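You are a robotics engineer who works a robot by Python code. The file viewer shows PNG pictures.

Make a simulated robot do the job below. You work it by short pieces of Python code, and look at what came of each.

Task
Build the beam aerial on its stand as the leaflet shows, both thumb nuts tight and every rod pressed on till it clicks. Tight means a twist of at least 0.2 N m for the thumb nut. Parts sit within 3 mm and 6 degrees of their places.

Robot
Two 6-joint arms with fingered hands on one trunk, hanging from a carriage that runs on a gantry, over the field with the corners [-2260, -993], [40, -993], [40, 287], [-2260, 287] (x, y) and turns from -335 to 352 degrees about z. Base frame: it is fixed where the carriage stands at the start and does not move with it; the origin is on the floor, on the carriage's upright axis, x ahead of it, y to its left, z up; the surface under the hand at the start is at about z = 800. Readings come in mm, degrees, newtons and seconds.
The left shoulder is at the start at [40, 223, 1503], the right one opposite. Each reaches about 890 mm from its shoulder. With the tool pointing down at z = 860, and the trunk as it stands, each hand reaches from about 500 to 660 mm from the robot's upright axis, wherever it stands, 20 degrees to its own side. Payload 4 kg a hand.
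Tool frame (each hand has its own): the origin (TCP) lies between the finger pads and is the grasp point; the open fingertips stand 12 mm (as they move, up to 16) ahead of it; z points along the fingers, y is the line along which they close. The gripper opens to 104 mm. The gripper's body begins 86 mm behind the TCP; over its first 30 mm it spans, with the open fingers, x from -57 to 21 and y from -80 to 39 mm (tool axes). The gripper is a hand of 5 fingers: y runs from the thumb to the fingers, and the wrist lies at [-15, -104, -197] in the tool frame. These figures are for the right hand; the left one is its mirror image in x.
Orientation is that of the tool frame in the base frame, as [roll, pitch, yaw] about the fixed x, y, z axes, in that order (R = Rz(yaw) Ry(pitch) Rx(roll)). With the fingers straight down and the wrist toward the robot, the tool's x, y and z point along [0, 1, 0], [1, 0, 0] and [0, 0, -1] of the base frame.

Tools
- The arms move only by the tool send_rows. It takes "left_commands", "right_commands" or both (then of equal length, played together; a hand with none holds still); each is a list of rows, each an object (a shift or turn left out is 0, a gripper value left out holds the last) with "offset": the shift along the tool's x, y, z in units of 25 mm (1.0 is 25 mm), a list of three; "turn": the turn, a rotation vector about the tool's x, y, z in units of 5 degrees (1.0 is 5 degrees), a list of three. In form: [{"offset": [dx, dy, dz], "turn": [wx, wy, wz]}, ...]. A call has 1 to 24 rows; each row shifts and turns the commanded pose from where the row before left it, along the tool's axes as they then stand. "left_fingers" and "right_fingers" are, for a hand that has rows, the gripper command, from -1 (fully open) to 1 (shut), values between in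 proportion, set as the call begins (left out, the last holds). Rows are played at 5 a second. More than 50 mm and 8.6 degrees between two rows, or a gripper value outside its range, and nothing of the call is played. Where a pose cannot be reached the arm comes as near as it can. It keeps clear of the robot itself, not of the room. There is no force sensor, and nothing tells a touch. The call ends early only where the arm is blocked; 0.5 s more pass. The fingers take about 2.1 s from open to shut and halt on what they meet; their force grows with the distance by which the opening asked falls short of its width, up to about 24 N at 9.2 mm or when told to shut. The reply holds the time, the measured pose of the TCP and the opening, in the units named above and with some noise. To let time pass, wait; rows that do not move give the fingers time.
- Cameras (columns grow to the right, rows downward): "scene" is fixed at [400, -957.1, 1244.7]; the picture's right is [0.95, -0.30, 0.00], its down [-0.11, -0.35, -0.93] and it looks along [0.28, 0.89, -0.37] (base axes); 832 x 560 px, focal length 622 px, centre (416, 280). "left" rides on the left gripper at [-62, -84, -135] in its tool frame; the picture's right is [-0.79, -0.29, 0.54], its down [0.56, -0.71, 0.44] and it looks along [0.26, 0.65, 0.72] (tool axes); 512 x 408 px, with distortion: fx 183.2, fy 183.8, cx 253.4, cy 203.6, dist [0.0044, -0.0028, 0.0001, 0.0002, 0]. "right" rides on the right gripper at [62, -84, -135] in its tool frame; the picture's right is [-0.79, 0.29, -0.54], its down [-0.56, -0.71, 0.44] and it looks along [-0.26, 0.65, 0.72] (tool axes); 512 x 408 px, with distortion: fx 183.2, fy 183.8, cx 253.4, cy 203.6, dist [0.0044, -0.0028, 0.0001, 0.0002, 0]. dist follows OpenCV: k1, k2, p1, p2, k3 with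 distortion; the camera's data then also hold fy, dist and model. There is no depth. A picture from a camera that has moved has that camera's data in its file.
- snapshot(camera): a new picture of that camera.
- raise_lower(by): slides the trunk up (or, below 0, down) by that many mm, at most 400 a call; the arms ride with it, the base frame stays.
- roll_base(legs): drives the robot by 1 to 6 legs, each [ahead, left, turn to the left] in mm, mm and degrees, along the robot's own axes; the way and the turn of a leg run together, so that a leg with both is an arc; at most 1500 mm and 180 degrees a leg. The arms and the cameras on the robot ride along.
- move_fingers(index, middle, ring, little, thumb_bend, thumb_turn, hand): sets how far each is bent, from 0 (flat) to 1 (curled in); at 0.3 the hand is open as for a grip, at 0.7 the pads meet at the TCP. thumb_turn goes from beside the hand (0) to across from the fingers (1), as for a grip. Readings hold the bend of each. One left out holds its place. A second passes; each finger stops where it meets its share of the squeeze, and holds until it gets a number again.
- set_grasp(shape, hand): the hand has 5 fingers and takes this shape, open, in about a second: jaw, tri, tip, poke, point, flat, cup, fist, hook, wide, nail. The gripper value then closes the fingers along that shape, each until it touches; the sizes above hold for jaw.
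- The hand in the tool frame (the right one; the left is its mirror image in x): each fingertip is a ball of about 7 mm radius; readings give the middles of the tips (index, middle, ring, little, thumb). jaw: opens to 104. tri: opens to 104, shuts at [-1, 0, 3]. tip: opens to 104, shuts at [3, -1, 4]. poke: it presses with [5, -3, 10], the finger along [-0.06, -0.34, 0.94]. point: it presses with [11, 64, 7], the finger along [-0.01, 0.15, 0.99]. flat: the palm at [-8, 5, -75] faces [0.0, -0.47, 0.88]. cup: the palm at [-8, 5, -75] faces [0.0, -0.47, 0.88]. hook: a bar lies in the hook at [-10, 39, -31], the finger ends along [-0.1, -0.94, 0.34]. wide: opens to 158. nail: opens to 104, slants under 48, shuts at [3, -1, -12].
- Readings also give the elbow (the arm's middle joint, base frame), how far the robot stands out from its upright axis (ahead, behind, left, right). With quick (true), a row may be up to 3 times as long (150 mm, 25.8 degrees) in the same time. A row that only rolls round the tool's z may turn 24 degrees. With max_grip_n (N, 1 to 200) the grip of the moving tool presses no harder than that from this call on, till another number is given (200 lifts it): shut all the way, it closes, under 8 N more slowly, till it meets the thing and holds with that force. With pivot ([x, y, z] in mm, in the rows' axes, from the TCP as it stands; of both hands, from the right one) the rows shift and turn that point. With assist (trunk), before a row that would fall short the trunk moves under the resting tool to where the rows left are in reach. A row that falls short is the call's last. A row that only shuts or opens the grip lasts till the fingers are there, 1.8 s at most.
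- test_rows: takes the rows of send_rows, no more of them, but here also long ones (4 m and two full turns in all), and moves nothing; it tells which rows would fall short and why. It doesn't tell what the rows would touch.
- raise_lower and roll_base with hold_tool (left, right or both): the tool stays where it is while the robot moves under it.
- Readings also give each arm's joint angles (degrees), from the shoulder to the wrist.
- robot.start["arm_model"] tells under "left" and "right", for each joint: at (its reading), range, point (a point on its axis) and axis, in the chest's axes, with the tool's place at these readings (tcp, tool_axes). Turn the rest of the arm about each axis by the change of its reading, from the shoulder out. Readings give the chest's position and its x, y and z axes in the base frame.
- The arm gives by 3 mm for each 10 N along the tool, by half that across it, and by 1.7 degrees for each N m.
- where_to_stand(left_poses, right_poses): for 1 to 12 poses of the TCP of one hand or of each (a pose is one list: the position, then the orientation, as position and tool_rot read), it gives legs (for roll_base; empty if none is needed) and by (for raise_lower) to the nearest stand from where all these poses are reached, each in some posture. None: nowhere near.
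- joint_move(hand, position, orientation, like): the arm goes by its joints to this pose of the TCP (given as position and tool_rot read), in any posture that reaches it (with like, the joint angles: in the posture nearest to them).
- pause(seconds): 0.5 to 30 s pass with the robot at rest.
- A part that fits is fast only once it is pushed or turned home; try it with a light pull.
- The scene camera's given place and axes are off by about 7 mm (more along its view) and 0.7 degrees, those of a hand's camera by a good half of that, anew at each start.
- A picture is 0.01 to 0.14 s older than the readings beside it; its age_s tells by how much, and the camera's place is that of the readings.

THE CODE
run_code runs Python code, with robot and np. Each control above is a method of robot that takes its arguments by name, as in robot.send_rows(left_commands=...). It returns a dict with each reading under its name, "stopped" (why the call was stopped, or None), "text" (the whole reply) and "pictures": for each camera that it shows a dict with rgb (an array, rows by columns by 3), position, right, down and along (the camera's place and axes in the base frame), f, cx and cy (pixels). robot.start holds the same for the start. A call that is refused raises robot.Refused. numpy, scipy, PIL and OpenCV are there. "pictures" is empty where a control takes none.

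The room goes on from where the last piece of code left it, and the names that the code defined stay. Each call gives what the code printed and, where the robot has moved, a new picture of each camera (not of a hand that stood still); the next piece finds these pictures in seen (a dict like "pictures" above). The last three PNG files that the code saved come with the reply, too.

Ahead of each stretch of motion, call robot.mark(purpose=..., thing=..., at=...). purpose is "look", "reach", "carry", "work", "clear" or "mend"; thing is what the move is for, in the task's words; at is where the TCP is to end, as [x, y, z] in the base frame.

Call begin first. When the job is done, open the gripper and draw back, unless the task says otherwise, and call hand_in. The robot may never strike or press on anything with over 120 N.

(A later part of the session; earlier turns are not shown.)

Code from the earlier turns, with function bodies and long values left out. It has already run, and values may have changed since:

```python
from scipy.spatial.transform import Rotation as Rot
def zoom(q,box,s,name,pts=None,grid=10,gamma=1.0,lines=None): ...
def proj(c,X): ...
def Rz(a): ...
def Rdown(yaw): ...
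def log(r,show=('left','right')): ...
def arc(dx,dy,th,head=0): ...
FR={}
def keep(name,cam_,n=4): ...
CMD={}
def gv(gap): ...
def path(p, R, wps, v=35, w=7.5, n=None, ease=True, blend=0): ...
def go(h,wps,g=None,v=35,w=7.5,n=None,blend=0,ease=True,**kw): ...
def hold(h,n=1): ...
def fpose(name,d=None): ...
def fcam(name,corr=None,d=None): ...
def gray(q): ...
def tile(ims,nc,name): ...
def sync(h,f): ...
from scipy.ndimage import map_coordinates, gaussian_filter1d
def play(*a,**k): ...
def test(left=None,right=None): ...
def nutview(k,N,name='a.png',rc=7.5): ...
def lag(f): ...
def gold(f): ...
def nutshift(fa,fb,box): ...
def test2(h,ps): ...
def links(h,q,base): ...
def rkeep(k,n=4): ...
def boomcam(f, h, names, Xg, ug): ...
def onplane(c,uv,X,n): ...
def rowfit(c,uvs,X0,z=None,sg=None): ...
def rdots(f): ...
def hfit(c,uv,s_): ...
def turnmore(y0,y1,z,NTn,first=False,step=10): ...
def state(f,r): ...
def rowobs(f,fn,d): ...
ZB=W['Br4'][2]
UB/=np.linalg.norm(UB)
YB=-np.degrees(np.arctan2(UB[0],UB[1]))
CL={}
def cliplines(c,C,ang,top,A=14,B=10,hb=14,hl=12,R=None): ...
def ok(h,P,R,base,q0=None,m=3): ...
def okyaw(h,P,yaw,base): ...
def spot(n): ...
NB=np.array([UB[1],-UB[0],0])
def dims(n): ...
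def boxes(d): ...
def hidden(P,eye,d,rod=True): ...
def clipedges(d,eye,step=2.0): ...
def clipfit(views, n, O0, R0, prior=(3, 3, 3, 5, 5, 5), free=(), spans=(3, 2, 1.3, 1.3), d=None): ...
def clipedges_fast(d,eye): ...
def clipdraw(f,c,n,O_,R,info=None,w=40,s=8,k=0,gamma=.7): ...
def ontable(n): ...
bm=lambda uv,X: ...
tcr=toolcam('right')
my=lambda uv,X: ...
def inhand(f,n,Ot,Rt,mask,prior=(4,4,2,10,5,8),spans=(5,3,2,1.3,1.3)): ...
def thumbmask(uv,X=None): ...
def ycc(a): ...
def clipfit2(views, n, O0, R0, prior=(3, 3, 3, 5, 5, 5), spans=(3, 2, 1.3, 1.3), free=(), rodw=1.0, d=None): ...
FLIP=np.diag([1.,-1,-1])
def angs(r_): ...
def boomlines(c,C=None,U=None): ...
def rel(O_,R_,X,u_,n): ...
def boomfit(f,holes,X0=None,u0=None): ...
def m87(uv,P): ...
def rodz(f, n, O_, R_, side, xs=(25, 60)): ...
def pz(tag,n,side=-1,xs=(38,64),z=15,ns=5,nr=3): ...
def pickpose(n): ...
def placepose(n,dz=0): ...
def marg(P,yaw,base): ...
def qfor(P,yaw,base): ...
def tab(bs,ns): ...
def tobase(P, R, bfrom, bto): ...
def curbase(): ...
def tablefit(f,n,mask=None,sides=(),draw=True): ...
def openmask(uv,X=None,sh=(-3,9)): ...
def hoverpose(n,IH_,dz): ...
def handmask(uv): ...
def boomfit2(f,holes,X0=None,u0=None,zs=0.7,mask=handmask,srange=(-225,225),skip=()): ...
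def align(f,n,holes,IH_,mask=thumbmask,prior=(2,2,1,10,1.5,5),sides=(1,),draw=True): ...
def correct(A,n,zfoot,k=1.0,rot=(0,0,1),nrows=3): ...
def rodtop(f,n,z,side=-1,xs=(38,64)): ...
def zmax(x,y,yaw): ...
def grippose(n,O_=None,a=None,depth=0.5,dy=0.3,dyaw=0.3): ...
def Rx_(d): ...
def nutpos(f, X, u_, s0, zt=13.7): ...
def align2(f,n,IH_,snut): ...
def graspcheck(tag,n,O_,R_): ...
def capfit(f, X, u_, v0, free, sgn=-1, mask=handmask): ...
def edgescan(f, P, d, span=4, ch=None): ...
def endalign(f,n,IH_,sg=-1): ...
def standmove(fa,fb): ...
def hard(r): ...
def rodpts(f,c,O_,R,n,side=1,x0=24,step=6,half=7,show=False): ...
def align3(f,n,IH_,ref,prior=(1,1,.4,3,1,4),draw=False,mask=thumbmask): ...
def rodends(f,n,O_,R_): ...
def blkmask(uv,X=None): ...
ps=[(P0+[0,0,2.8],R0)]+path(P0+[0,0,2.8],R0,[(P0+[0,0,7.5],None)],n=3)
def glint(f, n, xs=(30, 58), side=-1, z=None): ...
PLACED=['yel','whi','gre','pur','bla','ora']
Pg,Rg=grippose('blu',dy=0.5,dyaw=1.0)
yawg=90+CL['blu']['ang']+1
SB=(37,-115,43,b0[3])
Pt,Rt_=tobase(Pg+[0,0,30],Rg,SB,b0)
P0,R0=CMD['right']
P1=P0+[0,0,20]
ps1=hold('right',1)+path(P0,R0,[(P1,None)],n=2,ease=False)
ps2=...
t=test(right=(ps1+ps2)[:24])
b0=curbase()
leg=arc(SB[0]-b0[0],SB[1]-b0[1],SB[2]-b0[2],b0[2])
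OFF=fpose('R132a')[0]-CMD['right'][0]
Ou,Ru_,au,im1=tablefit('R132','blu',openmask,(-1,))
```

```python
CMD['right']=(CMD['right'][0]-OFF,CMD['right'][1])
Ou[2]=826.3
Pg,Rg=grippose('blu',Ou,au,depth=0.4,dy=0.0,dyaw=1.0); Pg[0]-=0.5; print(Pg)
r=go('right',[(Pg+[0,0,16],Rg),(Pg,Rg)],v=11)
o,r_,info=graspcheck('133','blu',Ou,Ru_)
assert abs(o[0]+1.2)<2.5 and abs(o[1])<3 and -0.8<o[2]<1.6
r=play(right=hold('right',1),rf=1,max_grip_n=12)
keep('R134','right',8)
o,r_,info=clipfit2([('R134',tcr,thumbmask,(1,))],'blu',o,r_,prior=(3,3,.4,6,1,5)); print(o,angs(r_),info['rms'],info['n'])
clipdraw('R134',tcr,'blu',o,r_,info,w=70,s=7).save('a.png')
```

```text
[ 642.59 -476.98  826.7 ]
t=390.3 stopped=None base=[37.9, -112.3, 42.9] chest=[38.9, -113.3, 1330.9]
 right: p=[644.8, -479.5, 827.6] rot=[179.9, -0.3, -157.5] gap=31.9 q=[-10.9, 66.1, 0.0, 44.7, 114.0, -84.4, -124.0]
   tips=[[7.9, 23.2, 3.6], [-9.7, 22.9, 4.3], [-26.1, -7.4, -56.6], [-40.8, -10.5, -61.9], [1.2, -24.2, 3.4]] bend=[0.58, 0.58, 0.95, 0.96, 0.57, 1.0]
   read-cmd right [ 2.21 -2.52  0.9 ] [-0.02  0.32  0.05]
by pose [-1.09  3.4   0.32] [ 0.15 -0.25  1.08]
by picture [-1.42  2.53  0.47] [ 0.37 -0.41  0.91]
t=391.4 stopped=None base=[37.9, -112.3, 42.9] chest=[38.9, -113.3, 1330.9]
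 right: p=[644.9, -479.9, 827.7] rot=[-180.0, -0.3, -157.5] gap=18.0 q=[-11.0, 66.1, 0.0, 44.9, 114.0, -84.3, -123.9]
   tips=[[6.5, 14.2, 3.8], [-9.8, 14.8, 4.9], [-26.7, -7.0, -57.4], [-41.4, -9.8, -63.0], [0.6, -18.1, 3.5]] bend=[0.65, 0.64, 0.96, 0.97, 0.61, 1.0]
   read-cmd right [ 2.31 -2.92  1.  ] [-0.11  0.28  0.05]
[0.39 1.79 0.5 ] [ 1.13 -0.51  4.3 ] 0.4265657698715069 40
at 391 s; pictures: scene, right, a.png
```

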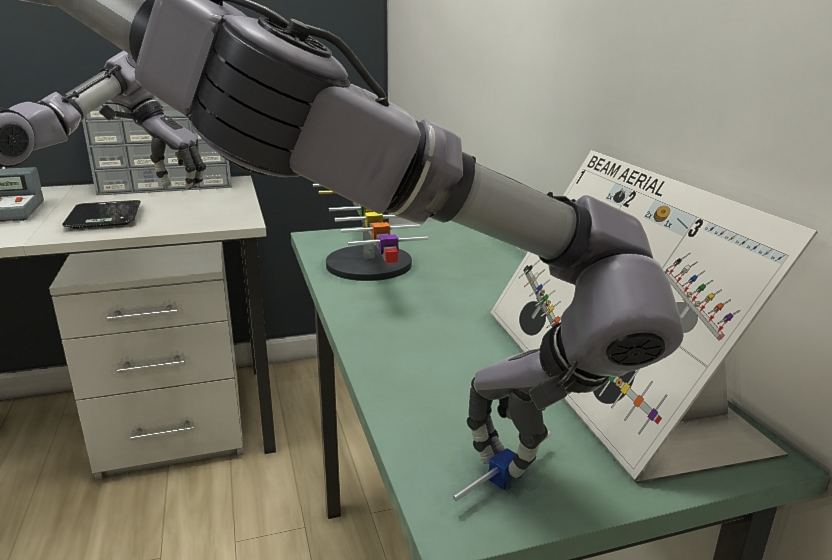

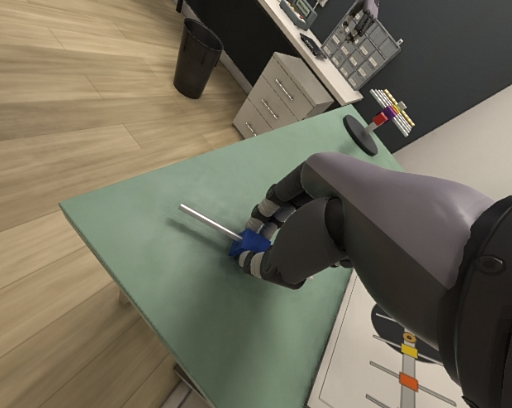

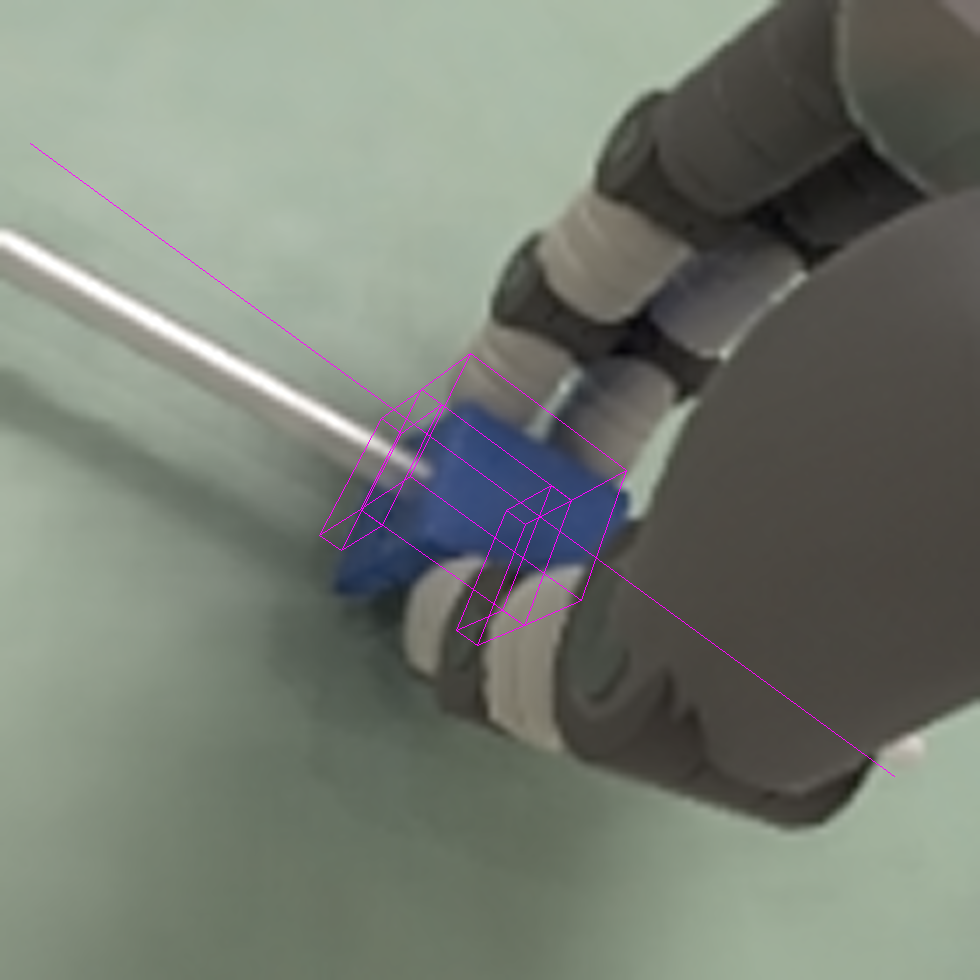

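```python
o,r_,info=clipfit2([('R134',tcr,thumbmask,(1,))],'blu',np.array([-3,-3,.5]),Rot.from_rotvec(np.radians([0.5,-.4,-1.5])).as_matrix()@FLIP,prior=(3,3,.4,6,1,5)); print(o,angs(r_),info['rms'],info['n'],len(info['rod']))
clipdraw('R134',tcr,'blu',o,r_,info,w=80,s=6).save('a.png')
```

```text
[-2.55 -3.25  0.54] [-0.76 -1.2  -2.47] 0.33564362364752454 39 6
at 391 s; pictures: a.png
```

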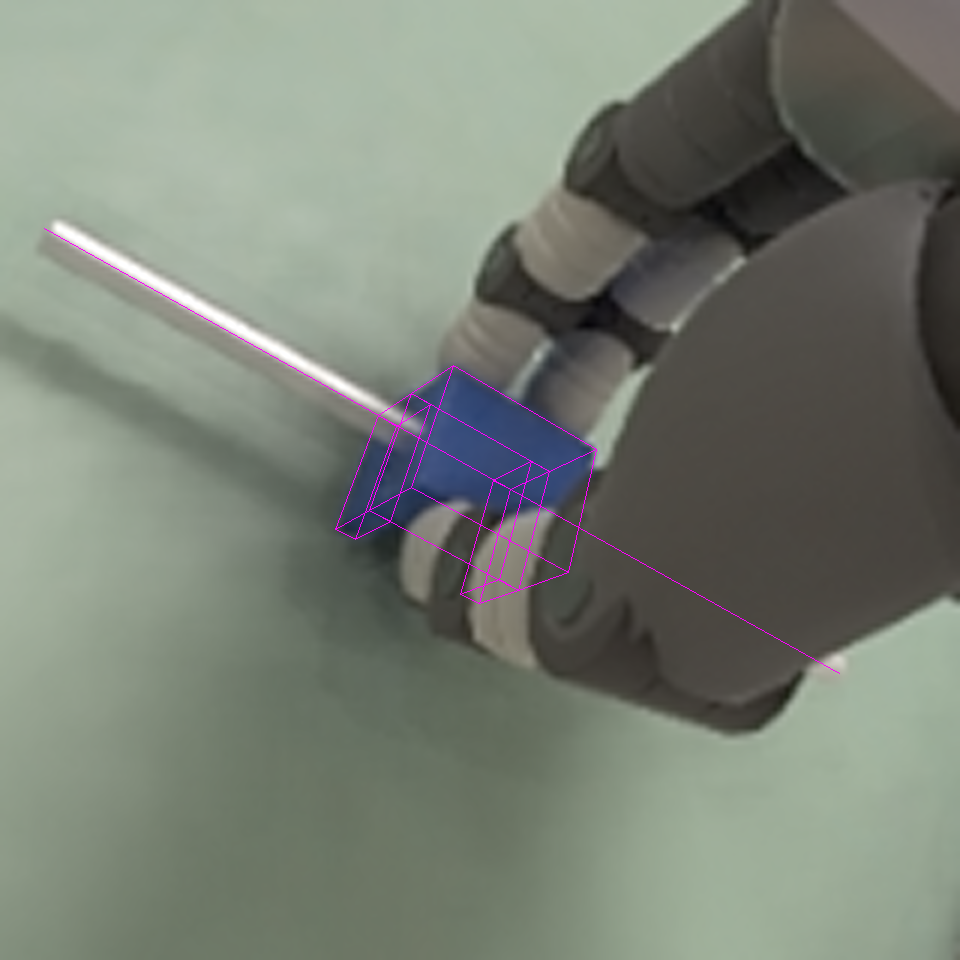

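```python
IH=(o,Rot.from_rotvec(np.radians([0,0.3,1.5])).as_matrix()@r_)
BIAS=-0.9*NB-1.6*UB+np.array([0,0,0.5])
Ph,Rh=hoverpose('blu',IH,4.0); Ph=Ph+BIAS; print(Ph,Rot.from_matrix(Rh).as_euler('xyz',degrees=True))
P0,R0=CMD['right']
robot.mark(purpose='carry',thing='blue rod clip',at=[float(x) for x in Ph-[0,0,10]])
ps=path(P0,R0,[(P0+[0,0,10],None)],n=1,ease=False)
ps+=path(P0+[0,0,10],R0,[(np.array([655,-430,860.]),Rdown(109)),(np.array([678,-300,897.]),Rdown(102)),(np.array([682,-200,945.]),Rdown(96)),(np.array([672,-110,972.]),Rdown(91)),(np.array([660,60,976.]),Rh),(Ph+[-1,-30,35],Rh),(Ph+[0,0,18],Rh),(Ph+[0,0,5],Rh)],v=44,blend=0.5)+[(Ph+[0,0,1.5],Rh),(Ph,Rh)]
print(len(ps),test(right=ps[:24])); print(np.array([p for p,R in ps]))
r=play(right=ps)
keep('R135','right',10); keep('sc135','scene',8)
A=align3('R135','blu',IH,'gre',draw=True,prior=(2,2,.4,3,1,4))
print('nut',nutpos('R135',A['X'],A['u'],34))
zoom(FR['sc135'],(310,160,410,240),12,'a.png',gamma=.6)
```

```text
[658.24 245.28 941.16] [-179.25   -0.9   175.21]
22 every row is in reach
[[ 642.59 -476.98  836.7 ]
 [ 648.1  -456.12  847.05]
 [ 657.24 -416.97  863.54]
 [ 664.59 -375.78  875.43]
 [ 671.89 -334.53  887.17]
 [ 677.91 -293.63  900.55]
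 [ 679.83 -254.27  918.95]
 [ 681.34 -215.05  937.71]
 [ 679.15 -174.34  952.7 ]
 [ 674.55 -132.91  965.13]
 [ 670.62  -90.33  972.44]
 [ 667.55  -46.95  973.48]
 [ 664.49   -3.56  974.5 ]
 [ 661.43   39.82  975.52]
 [ 659.59   83.27  976.02]
 [ 658.81  126.77  976.07]
 [ 658.04  170.26  976.11]
 [ 657.5   213.56  973.59]
 [ 658.12  241.61  957.94]
 [ 658.24  245.28  946.16]
 [ 658.24  245.28  942.66]
 [ 658.24  245.28  941.16]]
t=396.2 stopped=None base=[37.9, -112.3, 42.9] chest=[38.0, -115.2, 1329.9]
 right: p=[659.2, 242.0, 941.0] rot=[-179.2, -0.9, 175.3] gap=16.4 q=[49.0, -3.5, 0.0, 53.3, 21.5, -74.9, -40.2]
   tips=[[7.4, 12.7, 4.1], [-10.6, 14.3, 4.3], [-26.3, -4.7, -66.0], [-43.3, -6.7, -70.7], [0.6, -18.1, 3.5]] bend=[0.65, 0.65, 1.0, 1.0, 0.62, 1.0]
   read-cmd right [ 0.96 -3.28 -0.16] [-0.05  0.    0.09]
R135 pose-cmd [ 1.7  -3.56 -0.23] boom [-1.02  0.   -0.01] -3.81 w -0.02 rms 0.19 14 holes []
  in hand [-2.96 -3.76  0.58] [-0.99 -1.41 -1.71] rms 0.24 39 8 
   {'top': array([ 2.48, -5.56, 30.04]), 'foot': array([ 2.66, -5.46,  4.24]), 'ang': array([ 0.23, -0.39,  0.77])}
   ref gre [ 0.   -2.17 13.62] [-0.09  0.07  0.26] abs dU -2.17 rms 0.35 
   => foot [ 2.66 -3.28  4.24] top [ 2.48 -3.39 30.04]
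nut [ 0.39 -2.35 12.43]
at 396 s; pictures: scene, right, b.png, a.png
```

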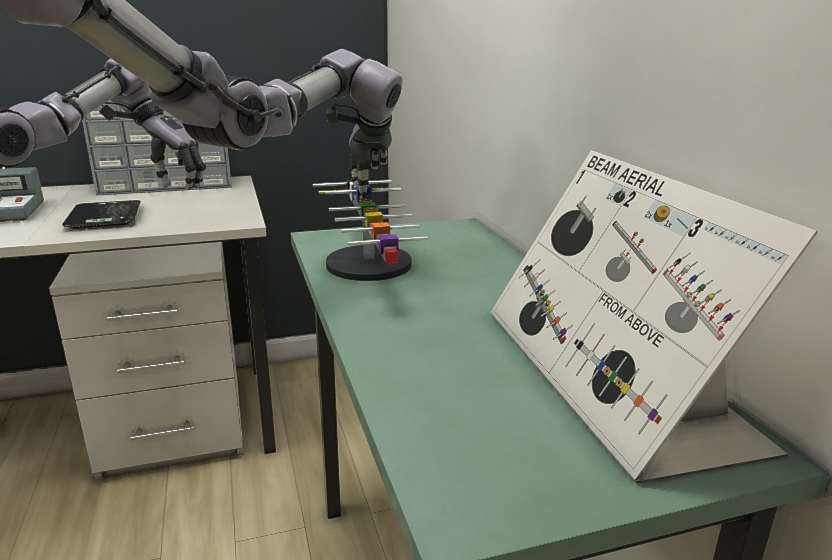

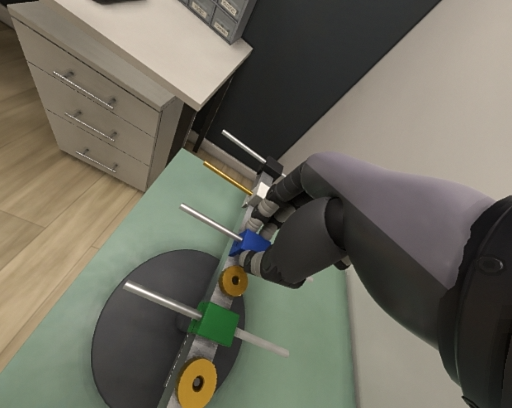

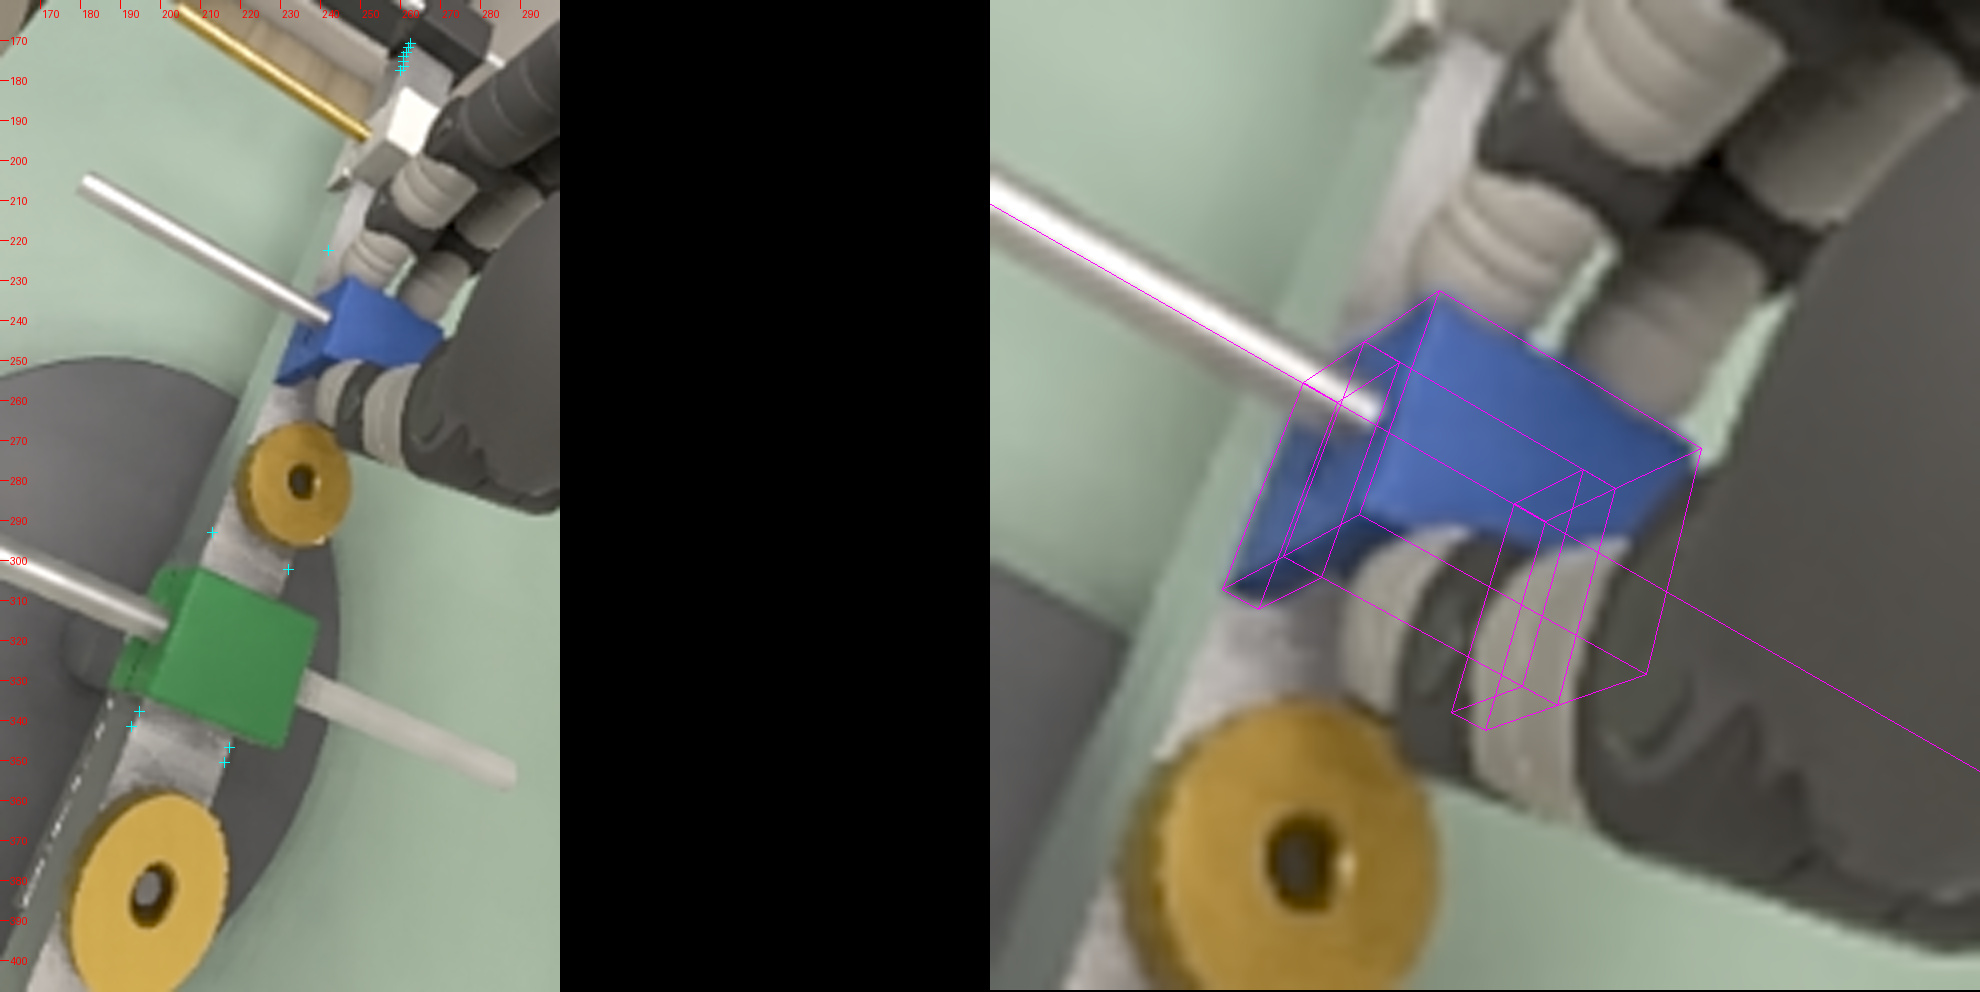

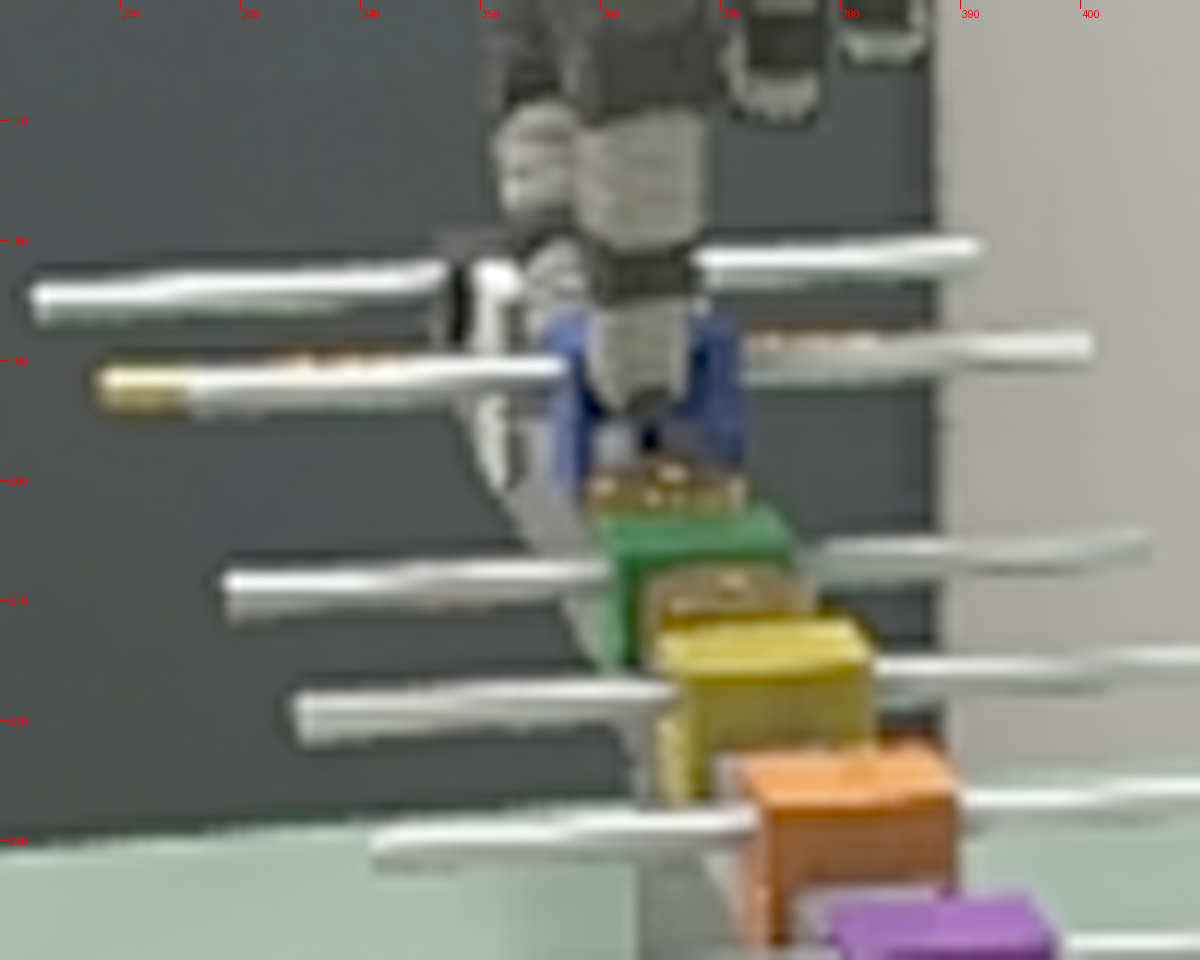

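```python
A['foot'][0]=1.8; A['foot'][1]=-3.1
Pn,Rn=correct(A,'blu',1.2,k=1,rot=(0,0,0.5)); print(Pn-CMD['right'][0])
r=go('right',[(Pn,Rn)],n=3)
keep('R136','right',10); keep('sc136','scene',6)
A=align3('R136','blu',(A['o'],A['r']),'gre'); print('nut',nutpos('R136',A['X'],A['u'],34))
zoom(FR['sc136'],(346,178,382,210),24,'a.png',gamma=.6,pts=[proj(fcam('sc136'),spot('blu')-0.4*NB+[0,0,z]) for z in (0,9)])
```

```text
[-1.54  3.24 -3.04]
t=397.1 stopped=None base=[37.9, -112.3, 42.9] chest=[37.9, -115.1, 1329.9]
 right: p=[658.3, 246.1, 938.4] rot=[-179.3, -1.2, 174.8] gap=16.1 q=[48.9, -4.0, 0.0, 52.9, 20.9, -74.1, -39.7]
   tips=[[7.4, 12.7, 4.1], [-9.8, 14.6, 4.1], [-26.3, -4.7, -66.0], [-43.3, -6.7, -70.7], [-0.6, -18.0, 3.2]] bend=[0.65, 0.64, 1.0, 1.0, 0.62, 1.0]
   read-cmd right [ 1.6  -2.42  0.28] [ 0.08  0.29 -0.03]
R136 pose-cmd [ 0.75 -2.79  0.08] boom [-0.93  0.    0.01] -3.69 w 0.05 rms 0.31 14 holes []
  in hand [-3.24 -3.61  0.55] [-0.98 -1.14 -2.84] rms 0.28 39 8 
   {'top': array([ 0.01, -1.6 , 27.3 ]), 'foot': array([ 0.02, -1.49,  1.5 ]), 'ang': array([ 0.24, -0.04,  1.26])}
   ref gre [-0.04 -1.2  13.61] [-0.06 -0.02  0.09] abs dU -1.2 rms 0.27 
   => foot [ 0.02 -0.3   1.5 ] top [ 0.01 -0.4  27.3 ]
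nut [ 0.35 -1.53 12.29]
at 397 s; pictures: scene, right, a.png
```

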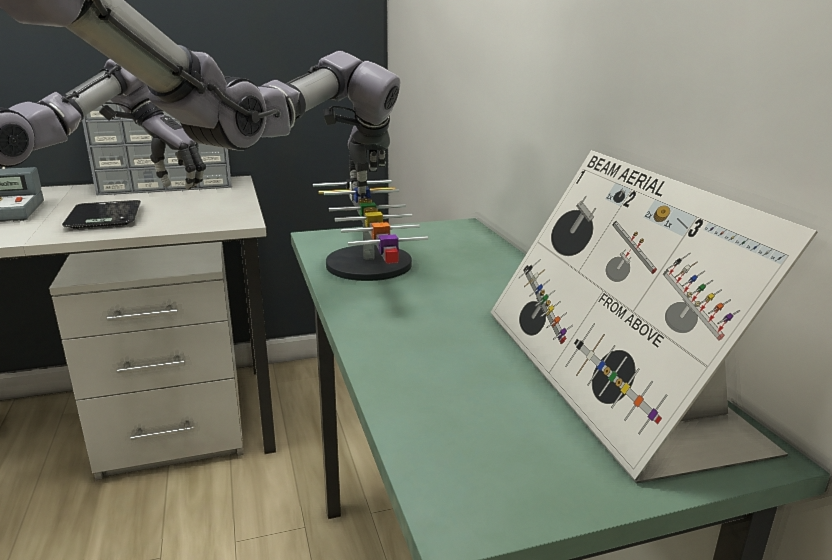

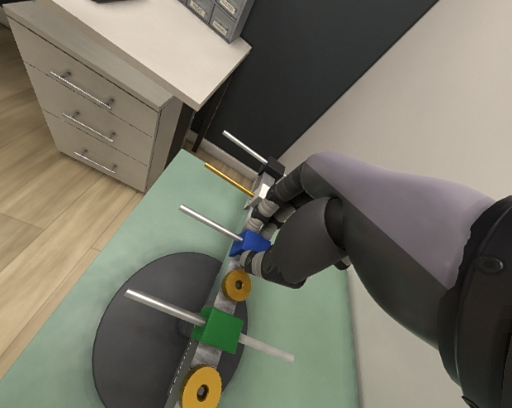

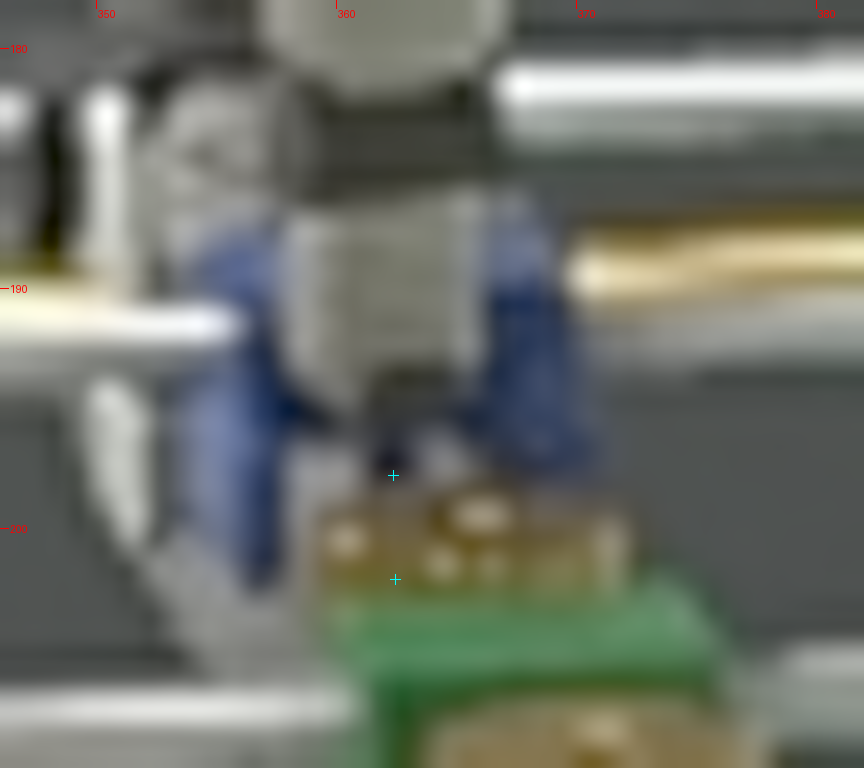

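```python
A['foot'][:2]=[0,-0.15]
P1,R1=correct(A,'blu',0.6,rot=(0,0,0.6))
ps=[(P1,R1)]+path(P1,R1,[(P1+[0,0,-7.0],None)],n=4)
r=play(right=ps)
keep('R137','right',10); keep('sc137','scene',6)
A=align3('R137','blu',(A['o'],A['r']),'gre')
tile([zoom(FR['R137'],(210,210,290,300),10,None,gamma=.7),zoom(FR['sc137'],(346,178,382,214),24,None,gamma=.7)],2,'a.png')
```

```text
t=398.5 stopped=None base=[37.9, -112.3, 42.9] chest=[38.0, -115.2, 1329.9]
 right: p=[657.7, 246.1, 930.4] rot=[-179.2, -1.1, 174.3] gap=16.1 q=[48.7, -4.1, 0.0, 51.7, 20.8, -72.6, -39.7]
   tips=[[7.4, 12.7, 4.1], [-9.8, 14.6, 4.1], [-26.3, -4.7, -66.0], [-43.3, -6.7, -70.7], [-0.6, -18.0, 3.2]] bend=[0.65, 0.64, 1.0, 1.0, 0.62, 1.0]
   read-cmd right [ 0.9  -2.62  0.18] [-0.03  0.2   0.23]
R137 pose-cmd [ 0.37 -2.41 -0.84] boom [-1.36  0.   -0.  ] -3.76 w -0.01 rms 0.18 13 holes []
  in hand [-3.35 -3.58  0.55] [-0.29 -1.39 -2.9 ] rms 0.3 39 8 
   {'top': array([ 0.14, -1.05, 18.49]), 'foot': array([ 0.25, -1.24, -7.31]), 'ang': array([-0.43, -0.24,  0.95])}
   ref gre [-0.16 -0.89 13.62] [-0.12 -0.05  0.17] abs dU -0.89 rms 0.27 
   => foot [ 0.25 -0.35 -7.31] top [ 0.14 -0.16 18.49]
at 399 s; pictures: scene, right, a.png
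```

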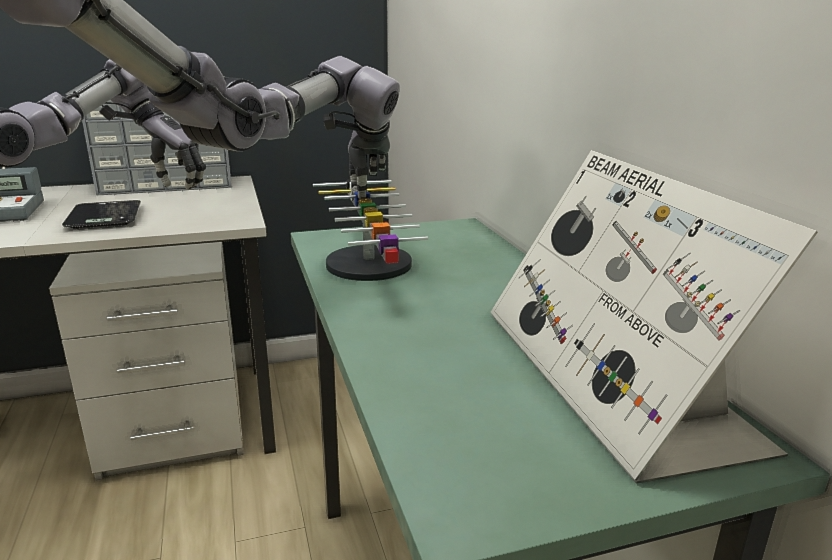

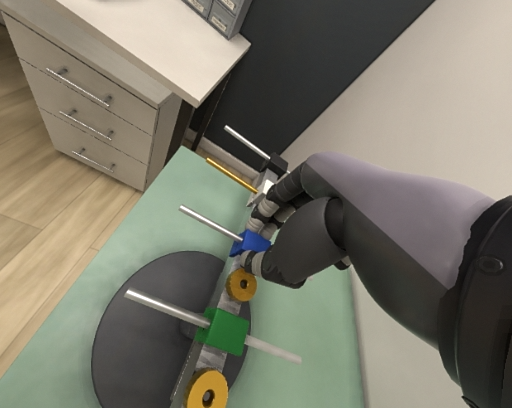

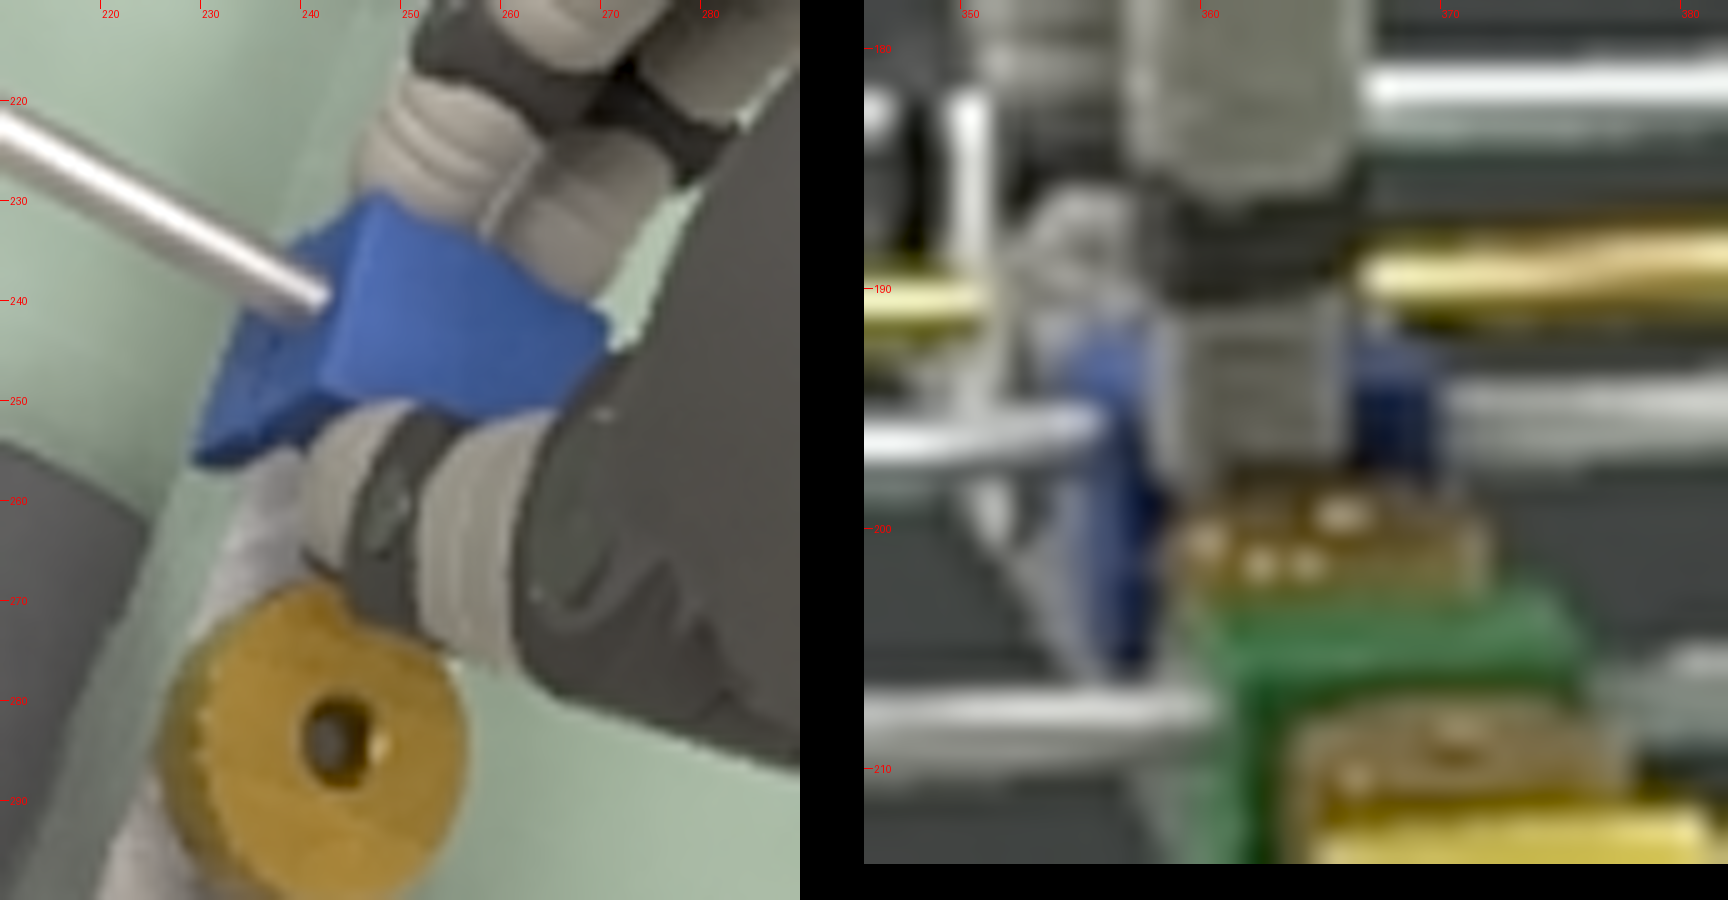

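```python
P0,R0=CMD['right']; Rp=Rdown(90+YB-1)
robot.mark(purpose='work',thing='blue rod clip',at=[float(x) for x in spot('blu')+[0,0,24]])
ps=hold('right',1)+[(P0+[0,0,1.5],R0)]+path(P0+[0,0,1.5],R0,[(P0+[0,0,8],None),(P0+1.5*NB-2.0*UB+[0,0,14],Rp)],n=3)
r=play(right=ps,rf=gv(26))
keep('sc138','scene',6); keep('R138','right',4); g0=glint('sc138','blu'); print('loose',g0)
p,R=fpose('R138'); c=fcam('R138')
O_,R_,inf=clipfit2([('R138',c,m87,(-1,))],'blu',spot('blu')-1.2*NB-1.2*UB+[0,0,15],Rz(YB),prior=(1.5,1.5,1,3,2,2)); print('clip in tool',R.T@(O_-p),np.degrees(Rot.from_matrix(Rz(-YB)@R_).as_rotvec()))
if g0<3.6:
    P0,R0=CMD['right']; d=R.T@(O_-p); Pp=P0+R0@np.array([d[0]+1.3,d[1],0])*0.8; Pp[2]=930.6
    r=play(right=hold('right',2)+path(P0,R0,[(Pp+[0,0,8],R0),(Pp,R0)],n=6),rf=1,max_grip_n=20)
    keep('sc139','scene',5); keep('R139','right',3)
    print('pressed',glint('sc139','blu'),fpose('R139')[0][2]-ZB)
    tile([zoom(FR[f],(310,175,410,215),16,None,gamma=.7) for f in ('sc138','sc139')],1,'a.png')
```

```text
t=400.8 stopped=None base=[37.9, -112.3, 42.9] chest=[38.0, -115.2, 1329.9]
 right: p=[658.2, 243.8, 942.9] rot=[-179.8, 0.1, 175.1] gap=24.3 q=[47.6, -4.0, 0.0, 56.0, 20.5, -75.0, -40.0]
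   tips=[[7.0, 19.7, 4.7], [-9.0, 19.6, 3.9], [-26.4, -7.5, -56.4], [-41.3, -9.3, -64.1], [-1.0, -21.1, 2.3]] bend=[0.59, 0.6, 0.96, 0.98, 0.6, 1.0]
   read-cmd right [ 0.04 -2.82 -1.32] [-0.21 -0.08 -0.08]
loose 2.29
clip in tool [-2.47 -0.57 18.43] [ 0.14 -0.19 -1.09]
t=403.3 stopped=None base=[37.9, -112.4, 42.9] chest=[38.2, -115.0, 1330.1]
 right: p=[659.7, 242.7, 935.6] rot=[179.9, 0.0, 175.1] gap=0.0 q=[47.7, -3.8, 0.0, 54.2, 21.1, -73.3, -40.7]
   tips=[[6.1, 3.2, 4.3], [-9.8, 0.3, 2.7], [-26.7, -5.1, -64.5], [-42.8, -7.5, -70.2], [-1.3, -2.7, 1.6]] bend=[0.71, 0.72, 1.0, 1.0, 0.71, 1.0]
   read-cmd right [ 0.65 -3.39  5.  ] [ 0.1  -0.01 -0.08]
pressed 0.88 24.385986271756337
at 403 s; pictures: scene, right, a.png
```

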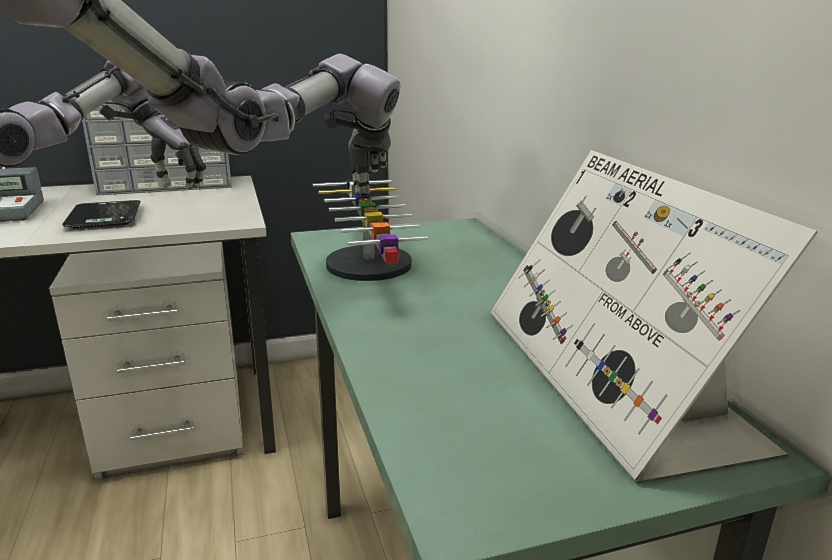

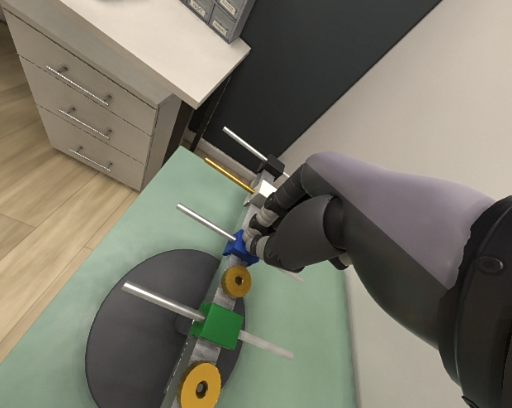

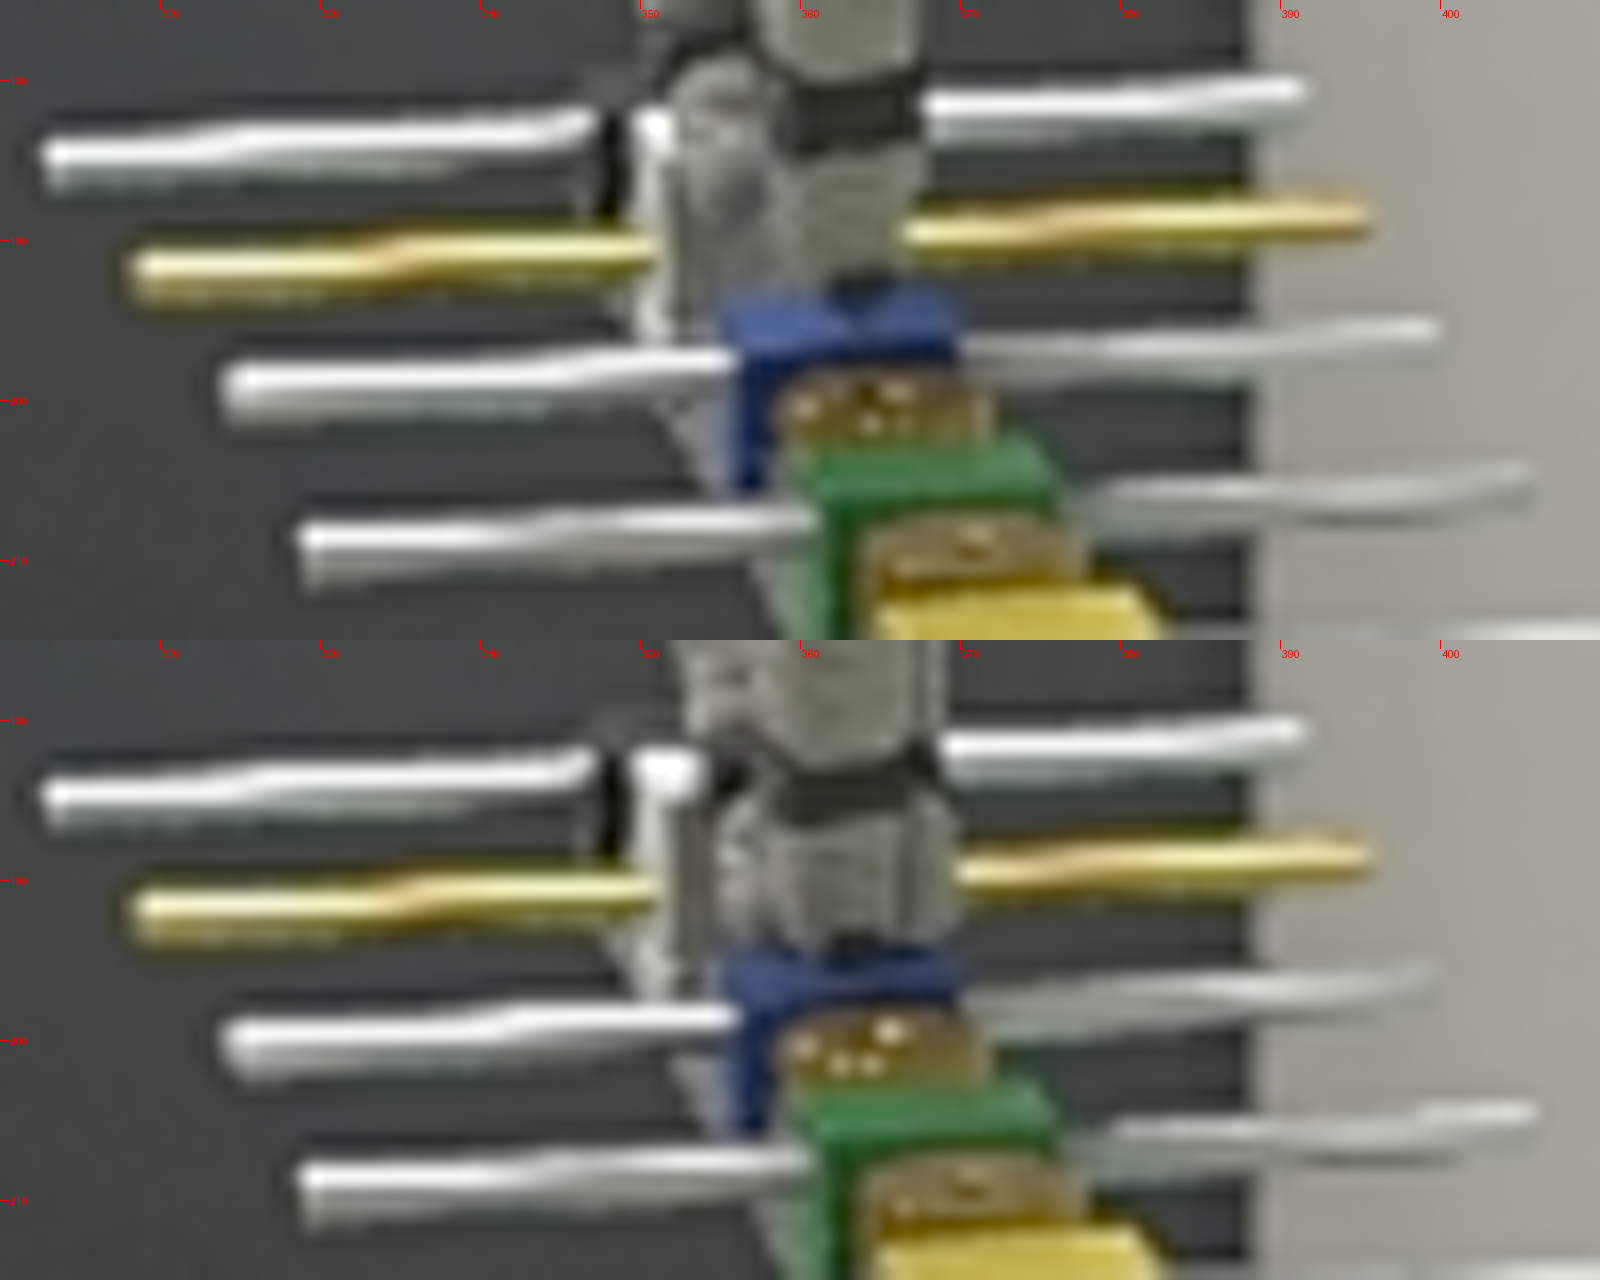

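```python
P0,R0=CMD['right']; Pe=np.array([565,190,1025.]); Re=Rdown(70)
P1=P0+[0,0,28]
ps1=path(P0,R0,[(P1,None)],n=2,ease=False)
ps2=path(P1,R0,[(P1+[-15,-8,28],None),(Pe,Re)],v=18,blend=0.8)
t=test(right=ps1+ps2); print(len(ps2),t); assert 'every row' in t
robot.mark(purpose='clear',thing='beam aerial',at=[float(x) for x in Pe])
r=play(right=ps1,show=())
r=play(right=ps2,rf=-1,max_grip_n=200)
keep('R140','right',10); keep('sc140','scene',12); keep('L140','left',10)
PLACED=['pur','ora','yel','gre','blu','whi','bla']
print({n:glint('sc140',n) for n in PLACED})
print({n:glint('sc140',n,(35,58),1) for n in PLACED})
standmove('sc90','sc140')
zoom(FR['sc140'],(300,165,440,290),9,'a.png',gamma=.7,grid=0)
zoom(FR['R140'],(0,0,512,408),3,'b.png',gamma=.8,grid=0)
tile([zoom(FR['L140'],(140,0,320,160),6,None,gamma=.8,grid=0),zoom(FR['sc140'],(480,140,830,490),3,None,grid=0)],2,'c.png')
```

```text
9 every row is in reach
t=404.1 stopped=None base=[37.9, -112.3, 42.9] chest=[38.0, -115.1, 1329.9]
   read-cmd right [ 2.05 -3.19  1.4 ] [-0.21 -0.08 -0.08]
t=406.4 stopped=None base=[37.9, -112.3, 42.9] chest=[38.1, -115.1, 1329.9]
 right: p=[565.4, 187.0, 1024.4] rot=[-179.9, 0.2, 160.2] gap=97.8 q=[31.3, -14.7, 0.0, 98.6, 1.0, -96.2, -22.9]
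   tips=[[11.4, 54.2, 4.2], [-9.8, 59.1, 4.4], [-25.7, -6.6, -55.6], [-42.7, -10.4, -62.7], [0.4, -59.1, 2.2]] bend=[0.32, 0.3, 0.95, 0.96, 0.34, 0.98]
   read-cmd right [ 0.4 -3.  -0.6] [-0.16 -0.15  0.2 ]
{'pur': 1.28, 'ora': 1.24, 'yel': 1.21, 'gre': 1.62, 'blu': 1.5, 'whi': 1.13, 'bla': 0.76}
{'pur': 1.97, 'ora': 1.96, 'yel': 1.59, 'gre': 1.26, 'blu': 1.46, 'whi': 1.58, 'bla': 1.32}
sc90 sc140 {'white': array([-11.02,  -0.3 ], dtype=float32), 'cap': array([-0.03, -0.01], dtype=float32), 'discL': array([0.52, 0.68], dtype=float32), 'discR': array([ 0.07, -0.1 ], dtype=float32), 'nut': array([2.55, 0.38], dtype=float32)}
at 431 s; pictures: scene, right, a.png, b.png
```

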